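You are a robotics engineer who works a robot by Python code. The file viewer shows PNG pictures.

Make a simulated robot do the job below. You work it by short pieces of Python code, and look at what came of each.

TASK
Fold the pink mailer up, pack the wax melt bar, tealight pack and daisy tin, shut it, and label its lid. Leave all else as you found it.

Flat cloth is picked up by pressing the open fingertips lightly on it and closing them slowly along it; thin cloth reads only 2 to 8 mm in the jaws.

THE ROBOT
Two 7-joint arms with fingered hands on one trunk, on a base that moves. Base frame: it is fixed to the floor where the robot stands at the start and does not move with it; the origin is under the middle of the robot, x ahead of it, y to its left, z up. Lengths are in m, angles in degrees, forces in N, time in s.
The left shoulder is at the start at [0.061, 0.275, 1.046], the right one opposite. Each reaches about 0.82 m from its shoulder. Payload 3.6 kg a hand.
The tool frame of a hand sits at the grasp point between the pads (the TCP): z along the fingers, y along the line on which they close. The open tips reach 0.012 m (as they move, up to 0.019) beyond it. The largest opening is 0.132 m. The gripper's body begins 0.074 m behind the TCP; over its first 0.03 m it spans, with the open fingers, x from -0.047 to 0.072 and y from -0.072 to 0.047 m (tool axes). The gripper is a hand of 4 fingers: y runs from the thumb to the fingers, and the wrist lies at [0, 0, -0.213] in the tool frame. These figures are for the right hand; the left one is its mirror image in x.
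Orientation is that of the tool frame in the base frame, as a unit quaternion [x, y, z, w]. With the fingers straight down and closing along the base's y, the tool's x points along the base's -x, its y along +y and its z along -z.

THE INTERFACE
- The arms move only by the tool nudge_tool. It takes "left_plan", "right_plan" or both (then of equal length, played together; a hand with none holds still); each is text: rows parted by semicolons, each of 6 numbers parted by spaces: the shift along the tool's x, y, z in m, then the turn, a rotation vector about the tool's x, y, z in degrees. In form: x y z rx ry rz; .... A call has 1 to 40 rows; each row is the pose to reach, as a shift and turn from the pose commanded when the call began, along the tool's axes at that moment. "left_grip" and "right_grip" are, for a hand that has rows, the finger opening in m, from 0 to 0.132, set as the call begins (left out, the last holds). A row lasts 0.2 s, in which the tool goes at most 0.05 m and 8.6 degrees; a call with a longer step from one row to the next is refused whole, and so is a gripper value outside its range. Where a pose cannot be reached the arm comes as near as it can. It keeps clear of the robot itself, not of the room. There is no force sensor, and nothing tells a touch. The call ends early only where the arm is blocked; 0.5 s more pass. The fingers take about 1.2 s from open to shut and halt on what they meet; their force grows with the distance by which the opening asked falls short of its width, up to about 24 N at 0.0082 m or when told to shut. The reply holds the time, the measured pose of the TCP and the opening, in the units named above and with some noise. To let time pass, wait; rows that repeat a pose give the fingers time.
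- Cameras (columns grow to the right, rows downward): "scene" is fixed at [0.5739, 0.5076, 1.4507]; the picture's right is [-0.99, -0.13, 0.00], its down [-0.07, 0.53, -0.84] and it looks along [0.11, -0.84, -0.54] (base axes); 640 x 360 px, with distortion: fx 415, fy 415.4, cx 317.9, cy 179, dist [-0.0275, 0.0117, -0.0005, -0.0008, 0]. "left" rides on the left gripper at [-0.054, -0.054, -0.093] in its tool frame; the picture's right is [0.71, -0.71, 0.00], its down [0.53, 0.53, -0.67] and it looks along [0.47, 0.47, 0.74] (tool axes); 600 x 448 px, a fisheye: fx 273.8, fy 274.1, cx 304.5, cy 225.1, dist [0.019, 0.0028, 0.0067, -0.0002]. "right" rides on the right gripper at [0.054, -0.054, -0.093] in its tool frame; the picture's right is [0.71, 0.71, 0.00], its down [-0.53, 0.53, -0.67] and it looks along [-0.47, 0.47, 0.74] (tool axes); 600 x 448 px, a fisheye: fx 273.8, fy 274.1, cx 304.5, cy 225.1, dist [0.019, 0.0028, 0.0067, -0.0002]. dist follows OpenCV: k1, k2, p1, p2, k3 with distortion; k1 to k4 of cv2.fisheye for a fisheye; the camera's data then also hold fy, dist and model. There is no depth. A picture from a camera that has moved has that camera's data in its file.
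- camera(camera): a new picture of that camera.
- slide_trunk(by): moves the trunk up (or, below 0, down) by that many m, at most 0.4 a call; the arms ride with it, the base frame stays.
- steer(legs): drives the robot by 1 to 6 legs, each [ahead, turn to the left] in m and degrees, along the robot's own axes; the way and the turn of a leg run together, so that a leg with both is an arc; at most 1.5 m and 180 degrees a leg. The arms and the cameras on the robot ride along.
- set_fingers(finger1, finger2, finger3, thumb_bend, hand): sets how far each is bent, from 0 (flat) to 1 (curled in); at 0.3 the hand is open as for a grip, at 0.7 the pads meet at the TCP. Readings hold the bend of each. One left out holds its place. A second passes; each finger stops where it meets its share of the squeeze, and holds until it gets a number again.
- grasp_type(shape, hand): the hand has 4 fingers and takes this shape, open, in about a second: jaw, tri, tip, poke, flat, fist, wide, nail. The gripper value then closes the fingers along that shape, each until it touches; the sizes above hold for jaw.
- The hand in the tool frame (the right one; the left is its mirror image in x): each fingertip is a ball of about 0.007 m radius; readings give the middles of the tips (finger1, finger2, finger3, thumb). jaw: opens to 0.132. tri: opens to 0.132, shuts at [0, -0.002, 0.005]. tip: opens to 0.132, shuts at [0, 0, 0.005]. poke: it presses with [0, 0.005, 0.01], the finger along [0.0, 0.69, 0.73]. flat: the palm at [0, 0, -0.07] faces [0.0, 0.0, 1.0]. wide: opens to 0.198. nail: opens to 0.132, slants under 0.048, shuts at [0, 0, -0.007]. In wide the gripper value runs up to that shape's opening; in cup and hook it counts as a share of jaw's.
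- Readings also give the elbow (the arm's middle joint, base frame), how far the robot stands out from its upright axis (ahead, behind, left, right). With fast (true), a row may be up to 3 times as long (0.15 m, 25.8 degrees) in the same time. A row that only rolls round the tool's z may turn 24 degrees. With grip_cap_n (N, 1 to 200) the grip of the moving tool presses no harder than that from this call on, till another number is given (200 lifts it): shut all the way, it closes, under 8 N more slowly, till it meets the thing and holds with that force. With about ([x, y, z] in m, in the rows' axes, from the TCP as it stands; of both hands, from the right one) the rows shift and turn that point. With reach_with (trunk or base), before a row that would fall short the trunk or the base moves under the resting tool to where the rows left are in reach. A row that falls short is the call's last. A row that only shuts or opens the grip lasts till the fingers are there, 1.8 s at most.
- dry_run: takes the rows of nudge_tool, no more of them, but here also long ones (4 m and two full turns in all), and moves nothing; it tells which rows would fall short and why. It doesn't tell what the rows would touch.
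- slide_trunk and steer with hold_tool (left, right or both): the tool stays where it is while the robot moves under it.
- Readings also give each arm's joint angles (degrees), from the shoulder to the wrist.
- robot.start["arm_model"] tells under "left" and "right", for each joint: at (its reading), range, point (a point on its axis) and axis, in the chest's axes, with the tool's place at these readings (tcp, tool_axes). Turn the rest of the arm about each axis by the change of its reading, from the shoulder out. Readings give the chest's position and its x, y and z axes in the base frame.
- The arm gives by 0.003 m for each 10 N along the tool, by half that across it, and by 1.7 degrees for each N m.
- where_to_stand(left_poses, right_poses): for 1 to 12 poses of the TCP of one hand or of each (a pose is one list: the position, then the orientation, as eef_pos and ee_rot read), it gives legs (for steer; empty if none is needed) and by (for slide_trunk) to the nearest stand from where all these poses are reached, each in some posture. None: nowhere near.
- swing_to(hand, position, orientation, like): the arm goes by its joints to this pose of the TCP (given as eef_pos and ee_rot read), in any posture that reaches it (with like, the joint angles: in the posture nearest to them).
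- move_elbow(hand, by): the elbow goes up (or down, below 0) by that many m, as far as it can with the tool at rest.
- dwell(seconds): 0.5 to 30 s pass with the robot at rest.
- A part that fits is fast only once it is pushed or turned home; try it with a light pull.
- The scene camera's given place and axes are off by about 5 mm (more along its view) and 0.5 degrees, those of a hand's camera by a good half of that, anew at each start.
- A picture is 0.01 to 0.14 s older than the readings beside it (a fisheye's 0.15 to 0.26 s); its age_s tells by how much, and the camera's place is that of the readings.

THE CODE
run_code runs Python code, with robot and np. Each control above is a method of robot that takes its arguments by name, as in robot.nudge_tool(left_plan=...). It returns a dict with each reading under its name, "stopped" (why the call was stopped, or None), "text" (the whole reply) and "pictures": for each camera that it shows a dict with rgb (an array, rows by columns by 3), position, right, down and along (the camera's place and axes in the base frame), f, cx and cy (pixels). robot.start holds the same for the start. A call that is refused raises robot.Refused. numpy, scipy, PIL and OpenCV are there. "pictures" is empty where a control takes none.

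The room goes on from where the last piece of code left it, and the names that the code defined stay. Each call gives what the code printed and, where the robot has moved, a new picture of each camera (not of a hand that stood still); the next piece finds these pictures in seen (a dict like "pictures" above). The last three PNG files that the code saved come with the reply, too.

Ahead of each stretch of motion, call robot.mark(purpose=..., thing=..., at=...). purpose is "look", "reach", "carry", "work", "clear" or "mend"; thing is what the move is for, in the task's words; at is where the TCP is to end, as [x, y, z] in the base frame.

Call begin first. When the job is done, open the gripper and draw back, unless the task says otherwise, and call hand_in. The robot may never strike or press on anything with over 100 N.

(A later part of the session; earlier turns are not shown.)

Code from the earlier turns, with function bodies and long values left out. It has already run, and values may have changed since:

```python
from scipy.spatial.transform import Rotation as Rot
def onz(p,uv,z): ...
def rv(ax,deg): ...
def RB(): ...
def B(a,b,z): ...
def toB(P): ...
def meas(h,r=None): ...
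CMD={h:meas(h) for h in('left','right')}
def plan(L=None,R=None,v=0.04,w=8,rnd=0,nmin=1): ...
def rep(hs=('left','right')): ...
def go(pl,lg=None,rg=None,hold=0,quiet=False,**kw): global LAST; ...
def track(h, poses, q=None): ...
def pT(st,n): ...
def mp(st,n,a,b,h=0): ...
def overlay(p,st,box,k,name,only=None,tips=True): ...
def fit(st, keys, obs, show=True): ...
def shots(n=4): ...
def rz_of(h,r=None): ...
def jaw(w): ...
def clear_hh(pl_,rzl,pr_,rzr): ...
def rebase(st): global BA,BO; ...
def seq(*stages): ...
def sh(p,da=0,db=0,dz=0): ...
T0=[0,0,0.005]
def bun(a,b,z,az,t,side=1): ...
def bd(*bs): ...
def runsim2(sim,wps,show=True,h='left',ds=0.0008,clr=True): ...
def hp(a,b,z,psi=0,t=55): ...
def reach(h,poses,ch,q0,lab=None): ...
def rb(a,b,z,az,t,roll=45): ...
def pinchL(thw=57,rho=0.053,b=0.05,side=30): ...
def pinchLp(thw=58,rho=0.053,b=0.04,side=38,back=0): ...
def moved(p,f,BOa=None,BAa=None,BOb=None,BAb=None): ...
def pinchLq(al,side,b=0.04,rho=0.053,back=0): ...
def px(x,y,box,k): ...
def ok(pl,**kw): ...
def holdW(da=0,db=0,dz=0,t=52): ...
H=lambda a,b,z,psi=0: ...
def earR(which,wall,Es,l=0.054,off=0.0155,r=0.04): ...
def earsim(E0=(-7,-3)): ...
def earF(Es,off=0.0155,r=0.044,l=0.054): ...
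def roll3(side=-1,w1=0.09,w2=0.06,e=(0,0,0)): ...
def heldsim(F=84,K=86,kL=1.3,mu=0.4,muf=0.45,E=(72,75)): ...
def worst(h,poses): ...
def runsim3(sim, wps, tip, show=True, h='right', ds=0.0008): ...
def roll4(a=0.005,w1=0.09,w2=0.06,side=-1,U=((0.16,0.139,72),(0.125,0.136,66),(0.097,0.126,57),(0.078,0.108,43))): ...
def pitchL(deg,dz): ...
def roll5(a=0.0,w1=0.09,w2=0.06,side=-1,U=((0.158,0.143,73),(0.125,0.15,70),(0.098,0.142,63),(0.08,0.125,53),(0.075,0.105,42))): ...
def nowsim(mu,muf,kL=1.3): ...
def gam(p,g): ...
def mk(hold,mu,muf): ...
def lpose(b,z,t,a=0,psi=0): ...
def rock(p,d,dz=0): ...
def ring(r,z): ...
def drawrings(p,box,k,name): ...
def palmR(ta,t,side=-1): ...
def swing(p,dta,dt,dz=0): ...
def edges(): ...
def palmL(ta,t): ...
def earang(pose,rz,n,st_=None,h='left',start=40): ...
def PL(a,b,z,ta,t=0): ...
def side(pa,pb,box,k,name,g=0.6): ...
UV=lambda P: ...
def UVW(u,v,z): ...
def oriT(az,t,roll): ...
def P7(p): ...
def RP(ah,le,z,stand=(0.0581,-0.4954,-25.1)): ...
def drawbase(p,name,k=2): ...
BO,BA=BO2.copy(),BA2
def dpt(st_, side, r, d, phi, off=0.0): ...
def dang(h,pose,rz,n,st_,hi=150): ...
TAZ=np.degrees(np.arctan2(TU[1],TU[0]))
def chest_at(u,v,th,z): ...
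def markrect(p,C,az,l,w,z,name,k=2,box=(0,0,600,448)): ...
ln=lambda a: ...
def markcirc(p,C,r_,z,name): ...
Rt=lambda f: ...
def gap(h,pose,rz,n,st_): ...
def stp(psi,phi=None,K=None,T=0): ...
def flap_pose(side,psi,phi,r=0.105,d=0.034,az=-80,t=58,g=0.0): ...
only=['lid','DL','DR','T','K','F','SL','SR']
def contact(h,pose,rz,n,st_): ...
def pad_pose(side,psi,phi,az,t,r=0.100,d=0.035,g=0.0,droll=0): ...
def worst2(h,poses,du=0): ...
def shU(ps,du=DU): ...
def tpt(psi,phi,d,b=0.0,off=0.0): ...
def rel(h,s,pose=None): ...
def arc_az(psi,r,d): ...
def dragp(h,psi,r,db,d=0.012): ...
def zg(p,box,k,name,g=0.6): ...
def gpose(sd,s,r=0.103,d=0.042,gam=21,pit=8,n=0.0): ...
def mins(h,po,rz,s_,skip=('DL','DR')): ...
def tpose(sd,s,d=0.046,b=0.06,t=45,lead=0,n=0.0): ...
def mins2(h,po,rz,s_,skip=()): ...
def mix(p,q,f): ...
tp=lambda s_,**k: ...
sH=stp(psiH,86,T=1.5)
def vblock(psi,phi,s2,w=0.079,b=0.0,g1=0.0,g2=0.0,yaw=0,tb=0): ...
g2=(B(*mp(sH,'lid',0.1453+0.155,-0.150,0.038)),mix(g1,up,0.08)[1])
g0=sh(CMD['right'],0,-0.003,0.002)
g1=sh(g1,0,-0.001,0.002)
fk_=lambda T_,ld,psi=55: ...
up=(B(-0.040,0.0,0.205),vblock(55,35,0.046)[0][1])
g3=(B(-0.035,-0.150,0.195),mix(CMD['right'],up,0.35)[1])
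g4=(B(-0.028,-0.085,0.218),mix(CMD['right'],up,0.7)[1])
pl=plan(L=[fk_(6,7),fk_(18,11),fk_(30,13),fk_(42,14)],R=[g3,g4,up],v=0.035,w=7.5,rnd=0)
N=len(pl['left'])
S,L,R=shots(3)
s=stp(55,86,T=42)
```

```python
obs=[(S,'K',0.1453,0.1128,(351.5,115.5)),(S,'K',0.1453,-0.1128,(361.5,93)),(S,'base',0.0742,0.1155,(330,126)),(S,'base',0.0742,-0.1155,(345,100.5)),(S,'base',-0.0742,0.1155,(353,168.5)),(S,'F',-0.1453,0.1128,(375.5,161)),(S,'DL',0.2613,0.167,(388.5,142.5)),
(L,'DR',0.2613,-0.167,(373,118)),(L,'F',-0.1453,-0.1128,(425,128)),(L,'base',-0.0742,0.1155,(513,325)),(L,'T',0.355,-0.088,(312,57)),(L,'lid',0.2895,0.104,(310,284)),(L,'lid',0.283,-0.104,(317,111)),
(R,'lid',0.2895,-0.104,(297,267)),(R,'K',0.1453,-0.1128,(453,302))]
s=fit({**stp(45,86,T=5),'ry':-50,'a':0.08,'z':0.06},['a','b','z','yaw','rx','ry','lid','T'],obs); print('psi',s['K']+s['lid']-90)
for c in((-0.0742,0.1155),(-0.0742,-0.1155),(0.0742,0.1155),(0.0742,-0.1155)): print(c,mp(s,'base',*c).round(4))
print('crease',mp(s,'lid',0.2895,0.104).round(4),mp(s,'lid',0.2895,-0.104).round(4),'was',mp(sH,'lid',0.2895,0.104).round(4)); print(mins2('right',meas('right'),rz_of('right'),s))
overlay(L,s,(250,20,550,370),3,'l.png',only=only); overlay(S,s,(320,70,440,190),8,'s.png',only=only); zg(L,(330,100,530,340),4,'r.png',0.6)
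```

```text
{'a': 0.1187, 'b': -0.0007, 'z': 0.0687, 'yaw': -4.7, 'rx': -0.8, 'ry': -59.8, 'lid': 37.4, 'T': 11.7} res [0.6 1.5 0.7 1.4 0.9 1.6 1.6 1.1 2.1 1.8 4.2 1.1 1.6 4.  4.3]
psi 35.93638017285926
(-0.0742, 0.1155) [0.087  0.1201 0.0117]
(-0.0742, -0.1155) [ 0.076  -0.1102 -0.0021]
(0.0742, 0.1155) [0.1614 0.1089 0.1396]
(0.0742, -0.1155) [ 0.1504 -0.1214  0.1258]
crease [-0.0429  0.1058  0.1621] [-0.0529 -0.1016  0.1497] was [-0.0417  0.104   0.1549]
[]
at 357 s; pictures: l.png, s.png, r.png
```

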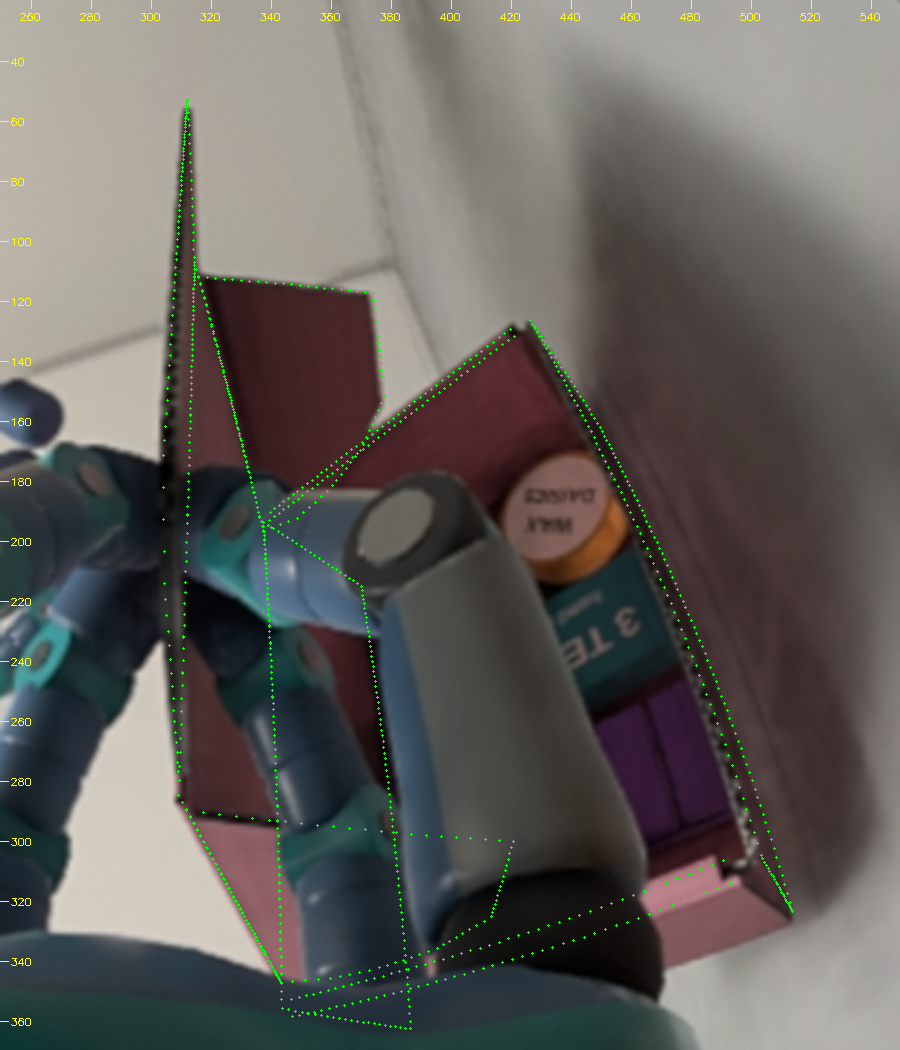

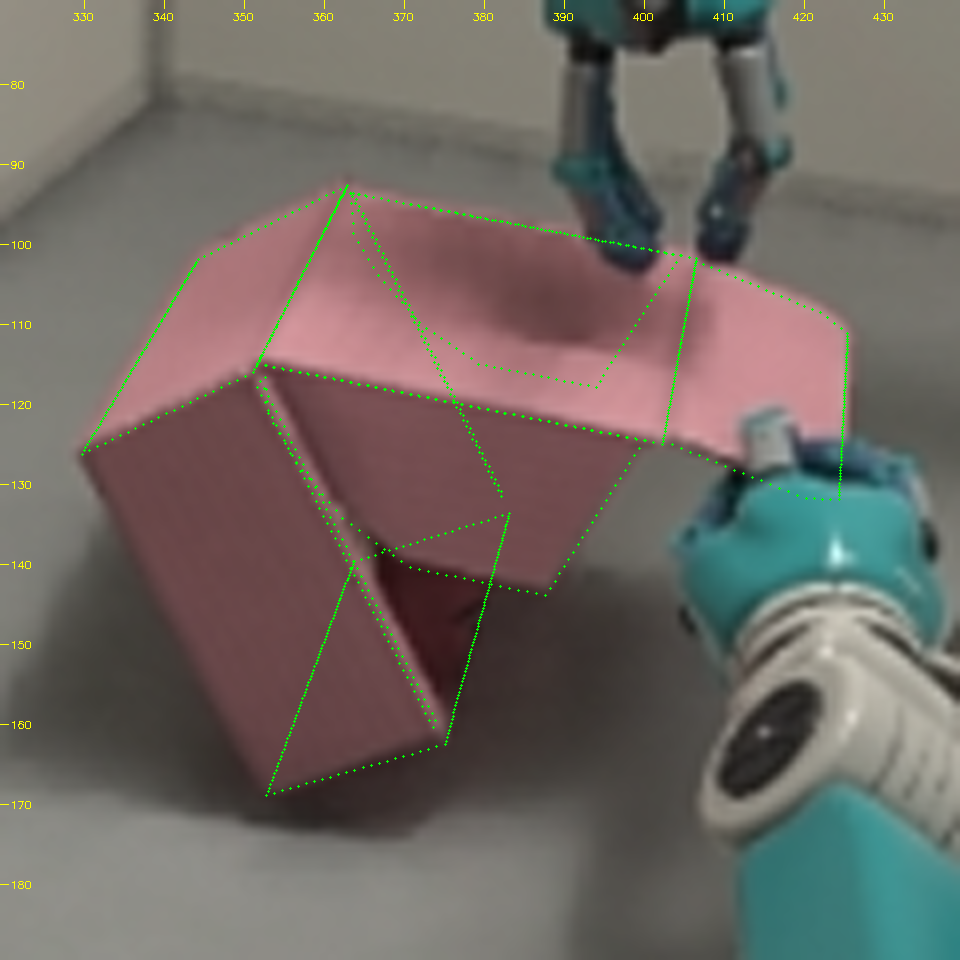

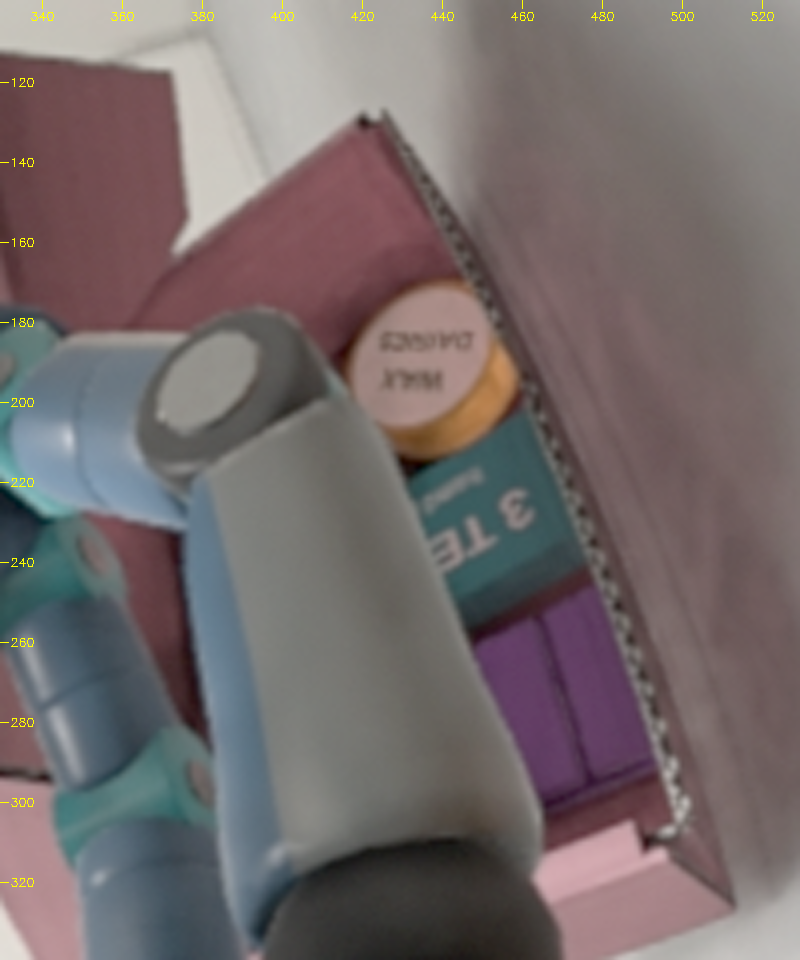

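```python
print('wall',UV(onz(S,[(340,82),(235,163),(120,255)],0.801)).round(3))
def tipst(af,th,psi,T_):
    s_={**stp(psi,86,T=T_),'ry':-th,'a':0,'z':0}; f=mp(s_,'base',-0.0742,0); s_['a']=af-f[0]; s_['z']=0.0005-f[2]; return s_
tq=lambda s_,ld=0:tp(s_,b=0.089,d=0.0445,t=85,lead=ld)
print('now',toB(CMD['left'][0]).round(4),toB(tq(tipst(0.083,60,36,12),3)[0]).round(4),np.degrees(Rot.from_matrix(CMD['left'][1].T@tq(tipst(0.083,60,36,12),3)[1]).magnitude()))
path=[(54,38,7),(44,40,4),(33,43,3),(22,47,3),(11,51,3),(0,56,3)]
WL=[tq(tipst(0.083,*x)) for x in path]
print([toB(p[0]).round(3).tolist() for p in WL]); o=track('left',WL); print([x[0].round().tolist() for x in o[::2]])
Rw=bun(0.03,0.13,0.25,-90,25,-1)
pl=plan(L=WL,R=[sh(mix(CMD['right'],Rw,0.3),0,0,0.02),Rw],v=0.016,w=5)
for i in range(0,len(pl['left']),2):
    f=(i+1)/len(pl['left']); x=[np.interp(f*6,range(7),[(60,36,12)[k]]+[p[k] for p in path]) for k in range(3)]
    print(i,mins2('right',pl['right'][i],rz_of('right'),tipst(0.083,*x)),clear_hh(pl['left'][i],rz_of('left'),pl['right'][i],rz_of('right')))
print(ok(pl))
```

```text
wall [[ 1.065 -1.102  0.801]
 [ 1.091 -0.27   0.801]
 [ 1.098  0.189  0.801]]
now [-0.0866  0.094   0.1487] [-0.0896  0.094   0.1372] 4.250325788376636e-15
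[[-0.075, 0.094, 0.152], [-0.047, 0.094, 0.173], [-0.014, 0.094, 0.185], [0.018, 0.094, 0.188], [0.049, 0.094, 0.186], [0.075, 0.094, 0.175]]
left end q [  93.   60. -104.   96. -125.  -33.  -66.] max err 0.0 0.0 elbow v min -0.011 end -0.011
[[47.0, 60.0, -56.0, 128.0, -139.0, 1.0, -117.0], [72.0, 67.0, -76.0, 118.0, -120.0, -12.0, -102.0], [90.0, 63.0, -98.0, 103.0, -124.0, -27.0, -76.0]]
0 [] (0.09, 'f2d', 'thd')
2 [] (0.1083, 'f2d', 'thd')
4 [] (0.1201, 'f1d', 'thd')
6 [] (0.1359, 'f1d', 'thd')
8 [] (0.1564, 'f1d', 'f1d')
10 [] (0.1797, 'f1d', 'f1d')
12 [] (0.2071, 'f1d', 'f1d')
True
at 357 s; pictures: scene
```

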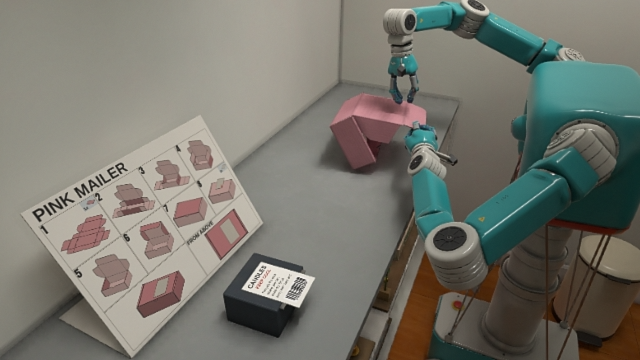

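```python
assert ok(pl); print(len(pl['left']))
robot.mark(purpose='mend',thing='pink mailer',at=pl['left'][-1][0].round(3).tolist())
rest_={h:p[6:] for h,p in pl.items()}
go({h:p[:6] for h,p in pl.items()})
S,L,R=shots(3); s=tipst(0.083,35,42.5,3)
overlay(L,s,(250,20,550,370),3,'l.png',only=only); overlay(S,s,(300,60,440,190),7,'s.png',only=only)
```

```text
13
t 358.3 stopped None
left B [-0.0277  0.0948  0.1793] err mm [ 1.5  0.9 -0.1] deg 0.5 w 0.0056 jaw bend [0.7, 0.7, 0.7, 0.68] q [  64.   65.  -68.  121. -125.   -8. -105.] elbow v 0.041 z 1.026
   tips tool [[-0.0071, 0.0002, 0.0031], [-0.0001, 0.0072, 0.0045], [0.0081, 0.0005, 0.0049], [0.0011, -0.0071, 0.0035]]
   tips B [[-0.0316, 0.0914, 0.185], [-0.0217, 0.0908, 0.1838], [-0.0219, 0.0904, 0.1732], [-0.0323, 0.0909, 0.174]]
right B [-0.0093 -0.0552  0.241 ] err mm [ 1.3  0.3 -1.4] deg 0.1 w 0.0236 jaw bend [0.63, 0.63, 0.63, 0.63] q [111.  40. -78.  67. -59.  97. -94.] elbow v -0.799 z 1.197
   tips tool [[0.0185, -0.0007, 0.0045], [-0.0002, 0.0189, 0.0053], [-0.018, 0.0002, 0.0049], [0.0007, -0.0181, 0.0056]]
   tips B [[0.0029, -0.041, 0.2378], [0.0032, -0.0675, 0.232], [-0.0224, -0.0671, 0.2351], [-0.0219, -0.0412, 0.2392]]
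at 358 s; pictures: scene, right, left, l.png, s.png
```

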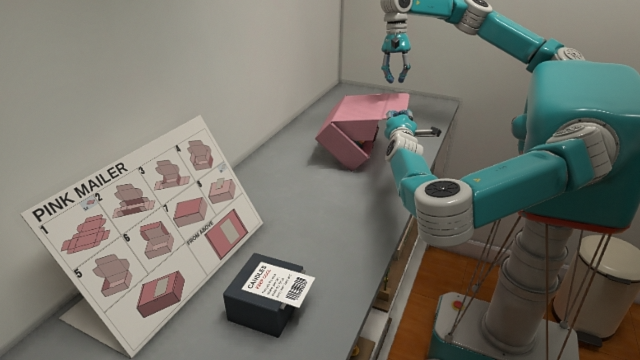

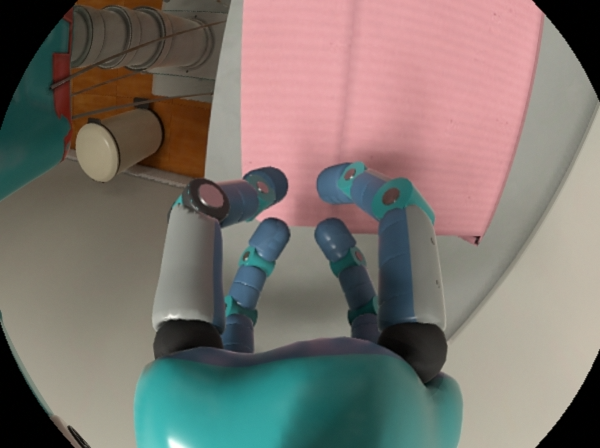

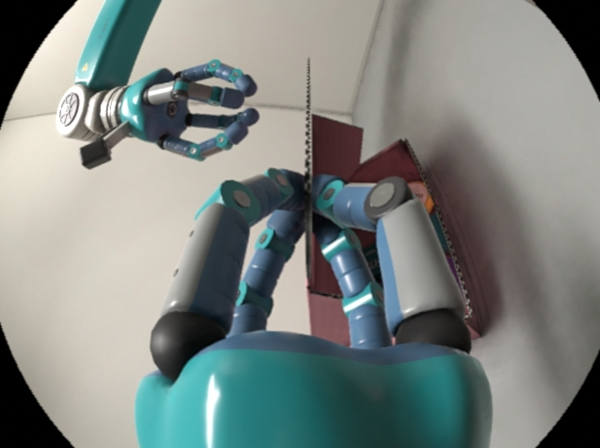

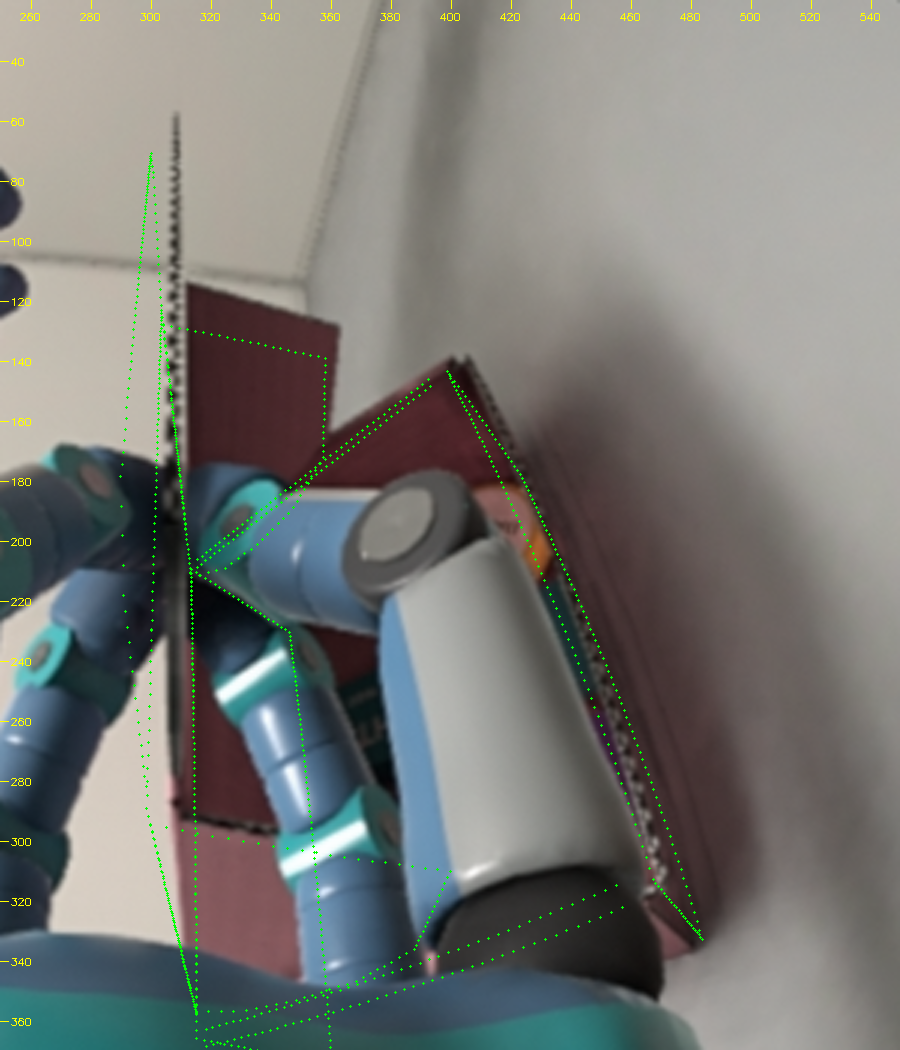

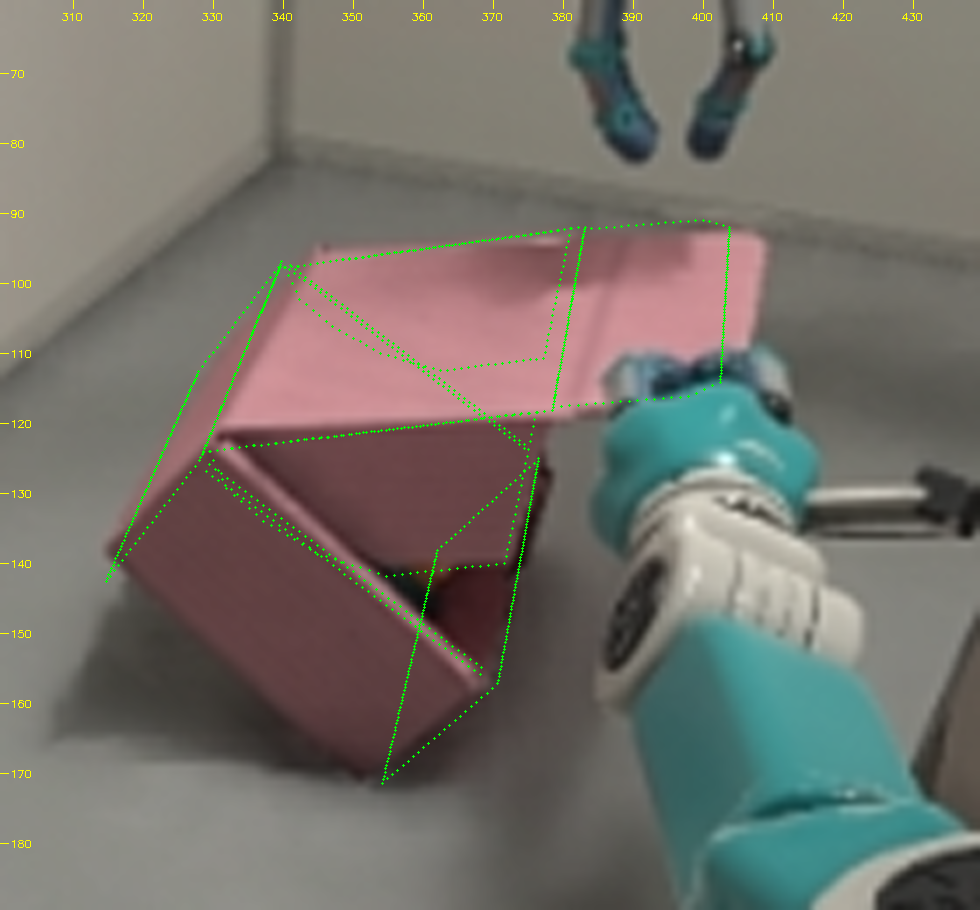

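```python
assert ok(rest_)
go(rest_)
S,L,R=shots(3); s=tipst(0.083,0,56,3)
overlay(L,s,(250,20,550,370),3,'l.png',only=only); overlay(S,s,(280,60,420,190),7,'s.png',only=only); overlay(R,s,(0,0,600,448),2,'r.png',only=only)
```

```text
t 360.3 stopped None
left B [0.0745 0.0934 0.1753] err mm [-0.7 -0.6 -0.1] deg 0.3 w 0.0055 jaw bend [0.7, 0.7, 0.7, 0.68] q [  89.   60.  -98.   96. -131.  -31.  -62.] elbow v -0.003 z 1.104
   tips tool [[-0.0071, 0.0002, 0.0031], [-0.0001, 0.0072, 0.0045], [0.0075, -0.0005, 0.0046], [0.0011, -0.0071, 0.0035]]
   tips B [[0.0732, 0.0899, 0.1821], [0.0817, 0.0893, 0.1769], [0.0761, 0.0892, 0.1677], [0.0681, 0.0896, 0.1724]]
right B [ 0.0299 -0.1337  0.255 ] err mm [-0.1 -1.5  0.5] deg 0.3 w 0.0236 jaw bend [0.63, 0.63, 0.63, 0.63] q [ 104.   47.  -72.   57.  -56.   95. -110.] elbow v -0.845 z 1.174
   tips tool [[0.0185, -0.0007, 0.0045], [-0.0002, 0.0189, 0.0053], [-0.018, 0.0002, 0.0049], [0.0007, -0.0181, 0.0056]]
   tips B [[0.0425, -0.1195, 0.2566], [0.0431, -0.1437, 0.2445], [0.0173, -0.1432, 0.2451], [0.0177, -0.1192, 0.2555]]
at 360 s; pictures: scene, right, left, l.png, s.png, r.png
```

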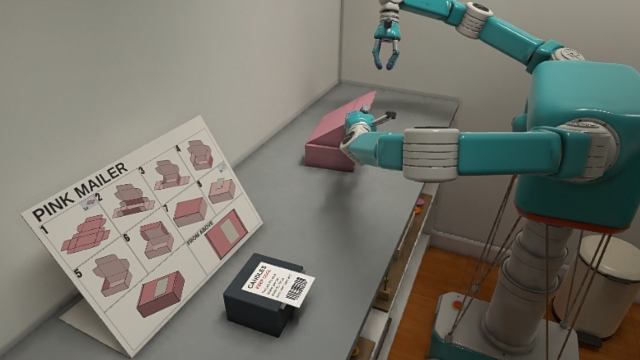

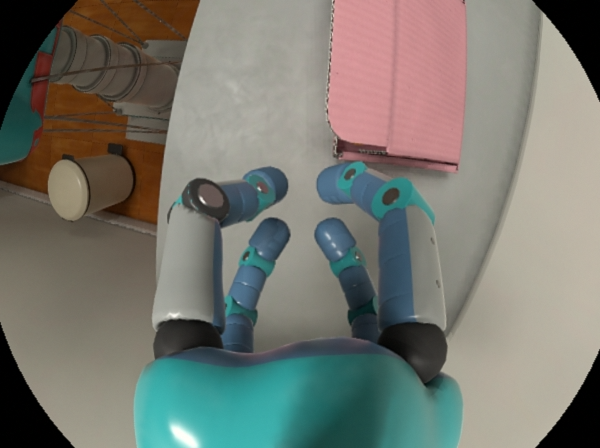

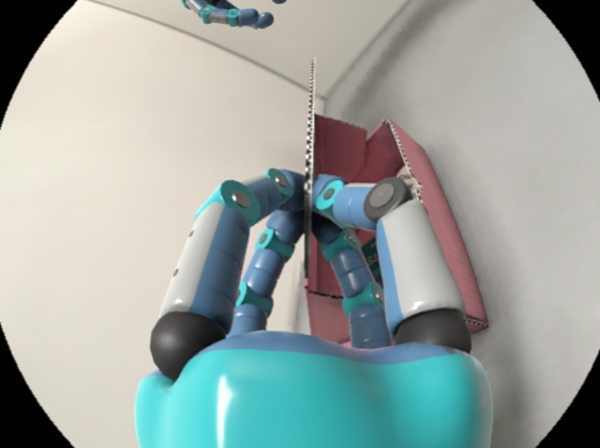

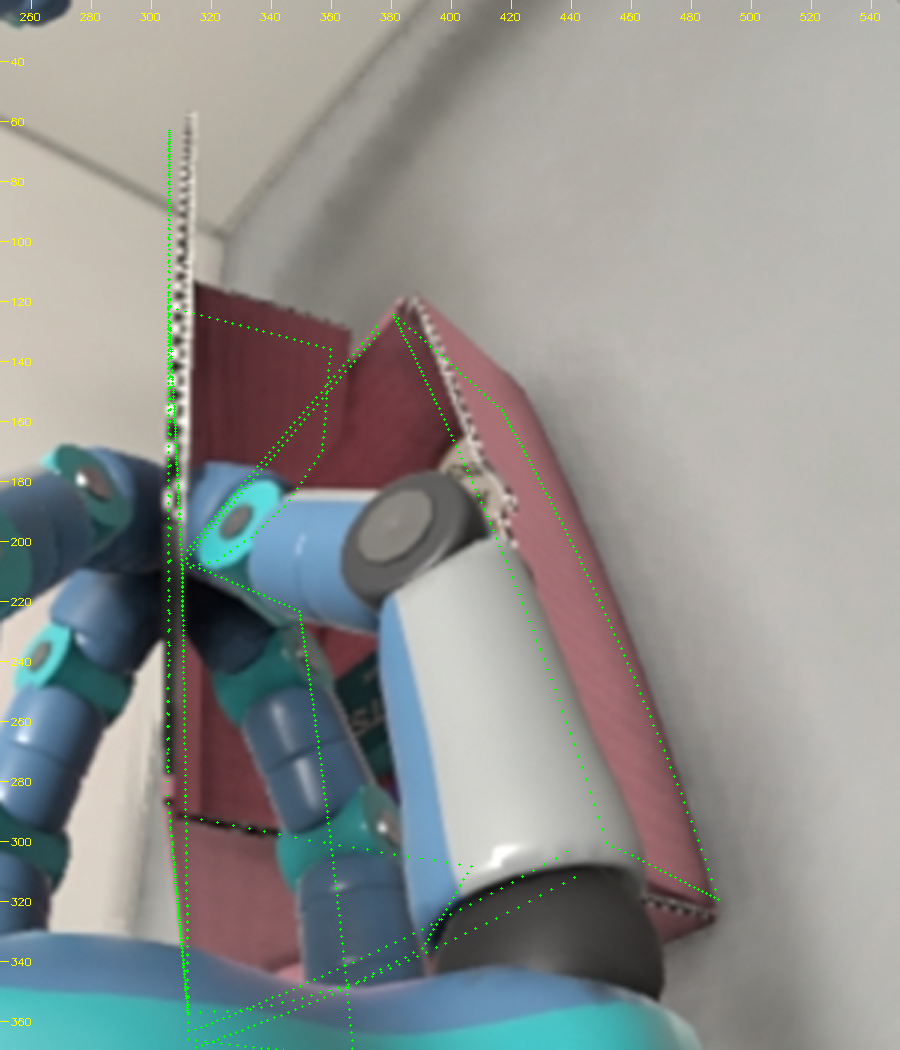

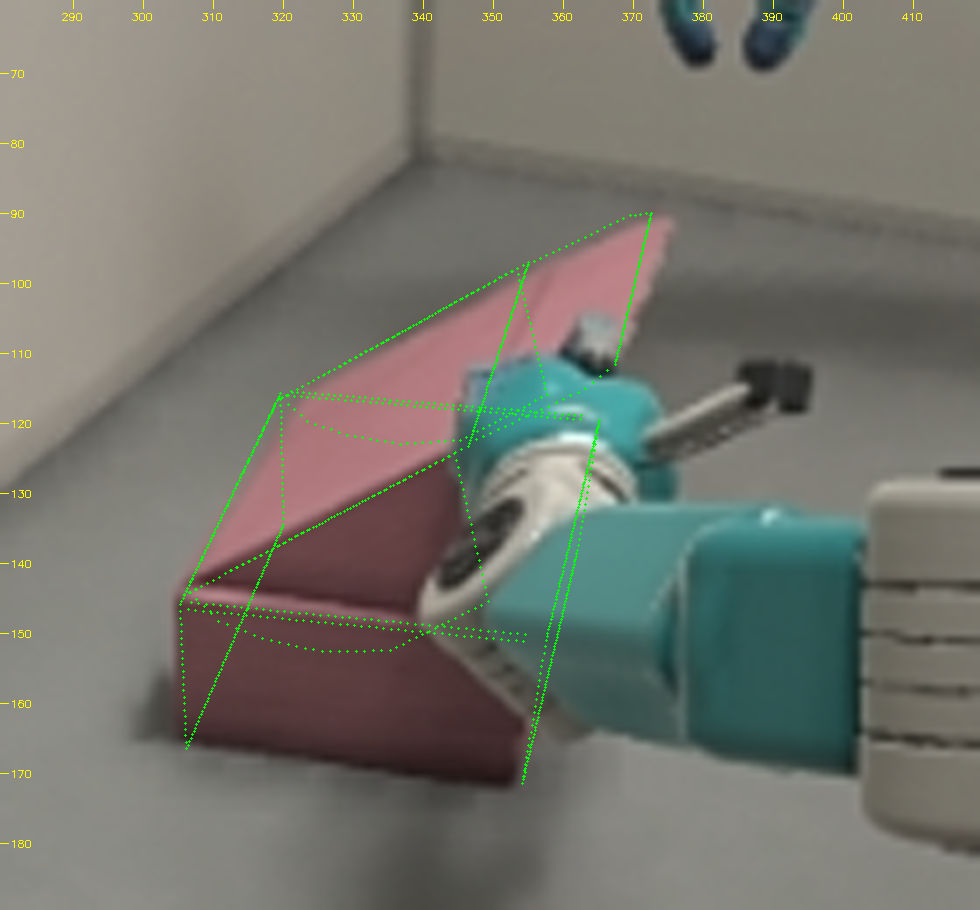

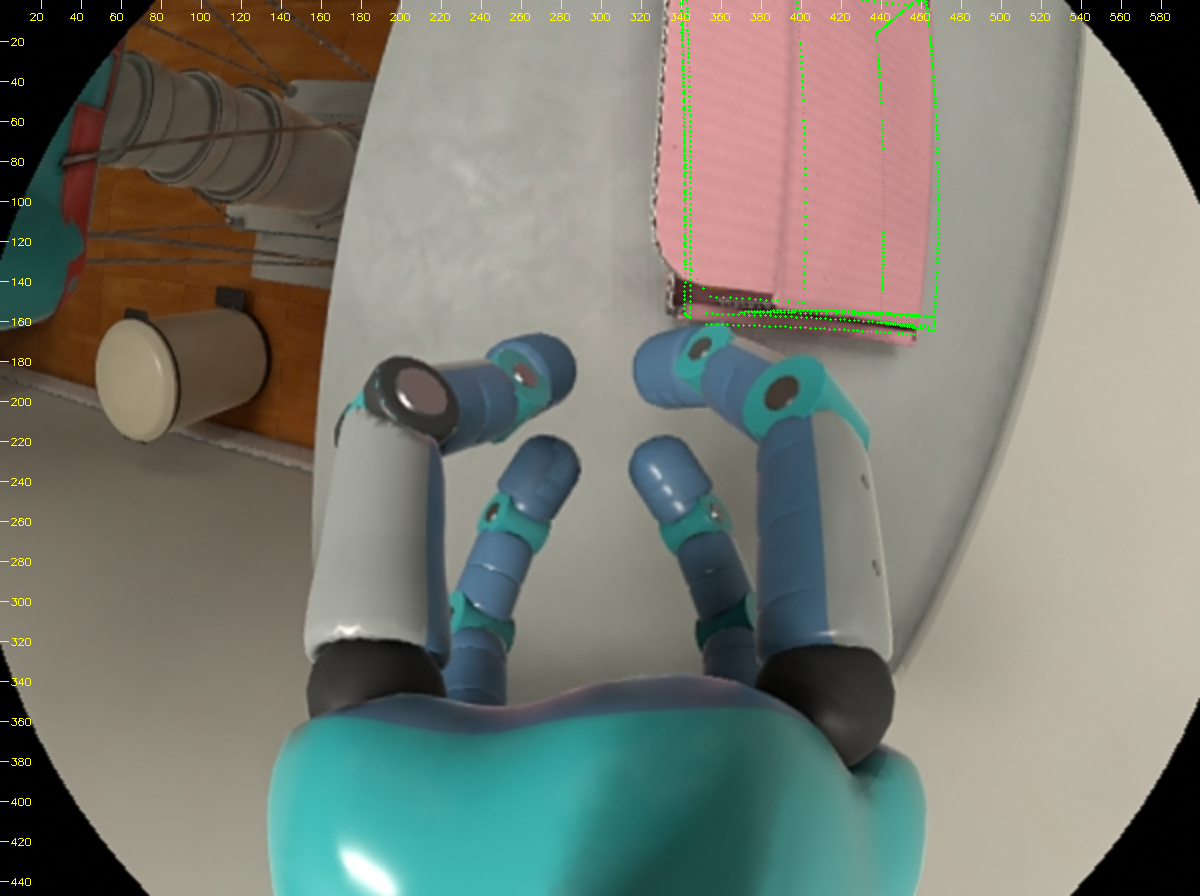

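```python
obs=[(S,'K',0.1453,0.1128,(305,144.5)),(S,'base',0.0742,0.1155,(305,165.5)),(S,'base',-0.0742,0.1155,(353,171.5)),(S,'T',0.355,-0.088,(375.5,91.5)),
(L,'DR',0.2613,-0.167,(366,130)),(L,'F',-0.1453,-0.1128,(388,119)),(L,'base',-0.0742,0.1155,(488,326)),(L,'base',-0.0742,-0.1155,(424,150)),(L,'T',0.355,-0.088,(313,58)),(L,'lid',0.2895,0.104,(306,286)),(L,'lid',0.283,-0.104,(314,114)),
(R,'lid',0.2895,-0.104,(388,152)),(R,'K',0.1453,-0.1128,(458,167)),(R,'F',-0.1453,-0.1128,(336,157))]
s=fit({**stp(56,86,T=3),'a':0.157},['a','b','z','yaw','ry','lid','T','F'],obs); print('psi',s['K']+s['lid']-90)
print(UV(B(s['a'],s['b'],0)),np.degrees(BA)-TAZ+s['yaw'])
def relT(s_,pose):
    R_,t=pT(s_,'T'); X=(toB(pose[0]+pose[1]@T0)-t)@R_; return (X-[0.2895,0,0]).round(4),(R_.T@RB().T@pose[1][:,2]).round(3)
print(relT(s,meas('left')))
```

```text
{'a': 0.1527, 'b': -0.0022, 'z': -0.0004, 'yaw': -3.5, 'ry': -0.1, 'lid': 57.8, 'T': 2.7, 'F': 85.5} res [0.5 0.8 0.9 0.4 0.7 0.9 0.6 1.1 2.2 1.  2.1 1.  2.5 1.4]
psi 56.26326943741469
[[ 0.8279 -0.4712  0.801 ]] 9.360902955049266
(array([ 0.0461,  0.0858, -0.0008]), array([-0.135, -0.99 , -0.029]))
at 360 s; pictures: none, as the robot has not moved
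```

```python
st=rebase({**s,'ry':0,'z':0.0}); st.pop('ry')
BO0,BA0=BO.copy(),BA; P0,R0=CMD['left']
BO1=UVW(0.690,-0.490,0.801); dy=-5.0
def dragL(f):
    Rz=rv([0,0,1],dy*f); return (BO0+(BO1-BO0)*f+Rz@(P0-BO0)+[0,0,0.0015*min(1,4*f)],Rz@R0)
WL=[dragL(f) for f in(0.08,0.25,0.5,0.75,0.93,1)]
BO,BA=BO1,BA0+np.radians(dy)
Rh=bun(0.066,0.03,0.17,-75,25,-1)
pl=plan(L=WL,R=[sh(mix(CMD['right'],Rh,0.6),0,0,0.035),Rh],v=0.014,w=5)
N=len(pl['left'])
for i in range(N):
    f=(i+1)/N; BO=BO0+(BO1-BO0)*f; BA=BA0+np.radians(dy*f)
    print(i,mins2('right',pl['right'][i],rz_of('right'),st),clear_hh(pl['left'][i],rz_of('left'),pl['right'][i],rz_of('right')))
track('left',pl['left']); track('right',pl['right']+[bun(0.060,0.02,0.095,-75,25,-1)])
assert ok(pl)
robot.mark(purpose='mend',thing='pink mailer',at=pl['left'][-1][0].round(3).tolist())
go(pl,rg=0.0)
S,L,R=shots(3)
overlay(L,st,(250,20,550,370),3,'l.png',only=only); overlay(S,st,(320,60,460,190),7,'s.png',only=only); overlay(R,st,(0,0,600,448),2,'r.png',only=only)
```

```text
0 [] (0.1967, 'f1d', 'f1d')
1 [] (0.1844, 'f1d', 'thd')
2 [] (0.1721, 'f1d', 'thd')
3 [] (0.1616, 'f1d', 'thd')
4 [] (0.1528, 'f2d', 'thd')
5 [] (0.1468, 'f2d', 'thd')
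6 [] (0.1413, 'f2d', 'thm')
7 [] (0.138, 'f2d', 'thm')
8 [] (0.1373, 'f2d', 'thm')
9 [] (0.1391, 'f2d', 'thm')
10 [] (0.1423, 'f2d', 'thp')
left end q [  85.   71.  -96.  123. -116.  -23.  -86.] max err 0.0 0.0 elbow v min -0.002 end 0.039
right end q [ 97.  36. -84.  69. -66.  62. -77.] max err 0.0 0.0 elbow v min -0.840 end -0.803
t 363.8 stopped None
left B [-0.0827  0.0928  0.1766] err mm [ 0.5  1.4 -0.3] deg 0.3 w 0.0054 jaw bend [0.7, 0.7, 0.7, 0.68] q [  78.   72.  -86.  124. -123.  -18.  -80.] elbow v 0.049 z 1.084
   tips tool [[-0.0071, 0.0002, 0.0031], [-0.0001, 0.0072, 0.0045], [0.0071, -0.0004, 0.0041], [0.0011, -0.0071, 0.0035]]
   tips B [[-0.0837, 0.0892, 0.1834], [-0.0752, 0.0892, 0.1783], [-0.0808, 0.0892, 0.1695], [-0.0887, 0.0885, 0.1736]]
right B [ 0.0664 -0.0315  0.1765] err mm [0.9 0.5 2. ] deg 0.2 w 0.0 jaw bend [0.71, 0.71, 0.7, 0.7] q [103.  37. -80.  64. -63.  72. -78.] elbow v -0.800 z 1.149
   tips tool [[0.0065, -0.0005, 0.0054], [0.0004, 0.0054, 0.0049], [-0.0063, -0.0002, 0.0061], [0.0002, -0.0037, 0.0058]]
   tips B [[0.0722, -0.0261, 0.1737], [0.07, -0.0337, 0.1706], [0.0616, -0.0316, 0.1692], [0.0652, -0.0261, 0.1724]]
at 364 s; pictures: scene, right, left, l.png, s.png, r.png
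```

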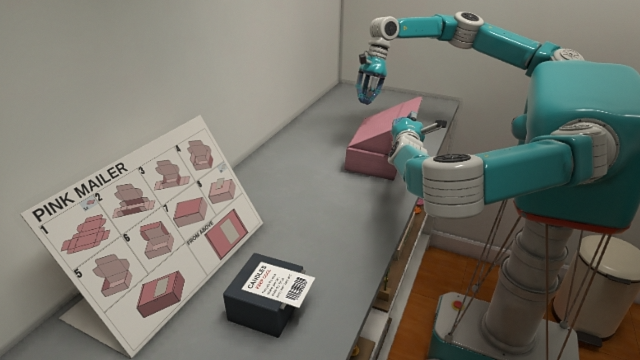

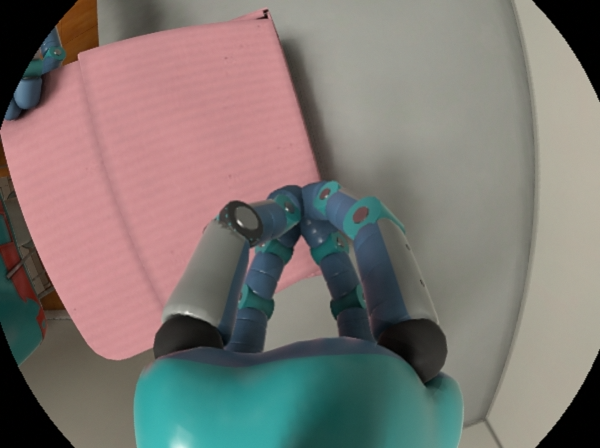

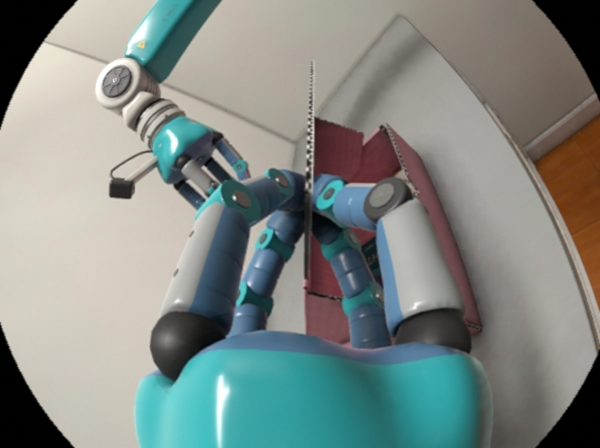

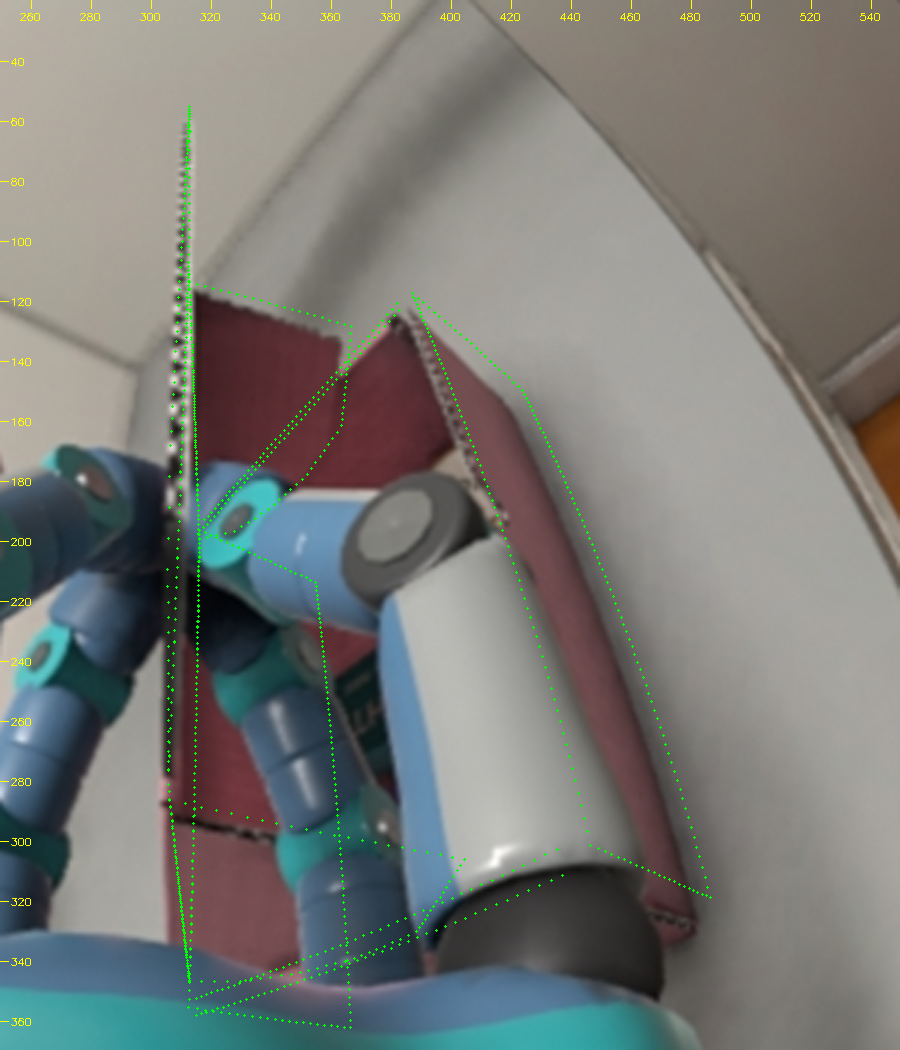

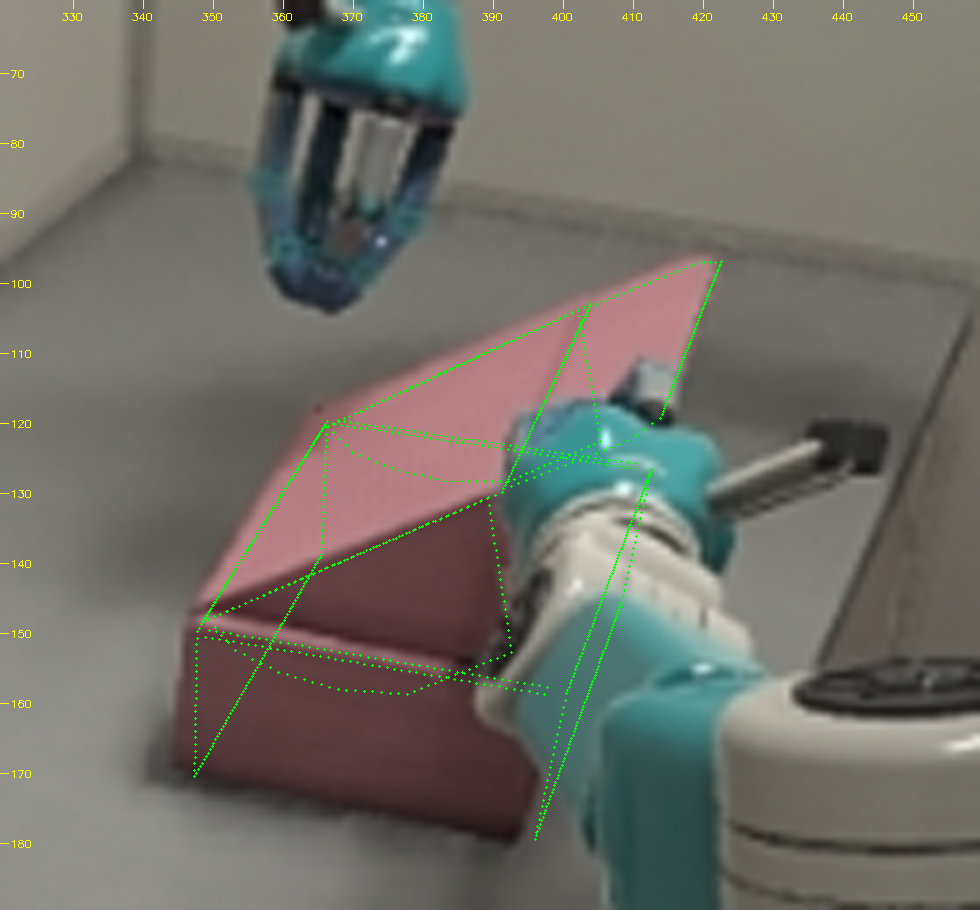

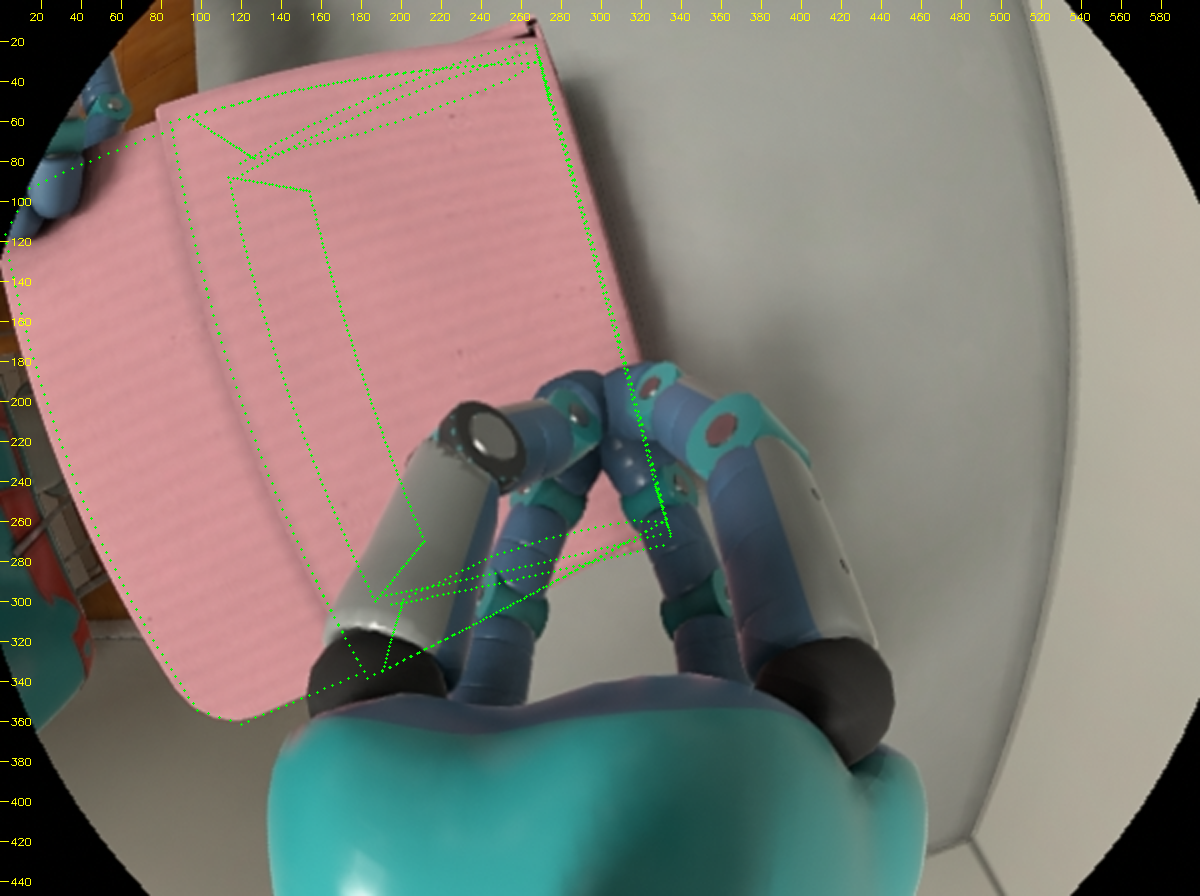

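```python
obs=[(S,'K',0.1453,0.1128,(346,147)),(S,'K',0.1453,-0.1128,(365,117.5)),(S,'base',0.0742,0.1155,(344,169)),(S,'base',-0.0742,0.1155,(393,180)),(S,'T',0.355,-0.088,(422,97.5)),
(L,'DR',0.2613,-0.167,(363,133)),(L,'F',-0.1453,-0.1128,(385,125)),(L,'base',-0.0742,0.1155,(482,331)),(L,'base',-0.0742,-0.1155,(418,155)),(L,'T',0.355,-0.088,(312,61)),(L,'lid',0.2895,0.104,(305,287)),(L,'lid',0.283,-0.104,(314,117)),
(R,'lid',0.2895,0.104,(79,53)),(R,'lid',0.1453,0.104,(266,17)),(R,'lid',(0.1453,0.104),(0.1453,-0.104),(315,170)),(R,'T',(0.355,0.088),(0.355,-0.088),(36,250))]
s=fit(st,['a','b','z','yaw','ry','lid','T'],obs); print('psi',s['K']+s['lid']-90)
print([mp(s,'base',*c).round(4) for c in((-0.0742,0),(0.0742,0))], mp(s,'lid',0.1453,0).round(4), mp(s,'lid',0.2895,0).round(4)); print(relT(s,meas('left')))
```

```text
{'a': 0.0083, 'b': 0.0075, 'z': 0.0048, 'yaw': 1.2, 'ry': -3.6, 'lid': 57.8, 'T': -0.6} res [1.3 1.1 0.7 0.6 0.5 1.1 1.5 0.6 1.4 4.7 1.7 3.8 1.4 1.6 0.  2.3]
psi 56.32479427973584
[array([-0.0657,  0.0059,  0.0002]), array([0.0824, 0.0091, 0.0094])] [0.0798 0.0091 0.0804] [-0.0449  0.0065  0.1528]
(array([ 0.0425,  0.0821, -0.0023]), array([-0.123, -0.992, -0.023]))
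at 364 s; pictures: none, as the robot has not moved
```

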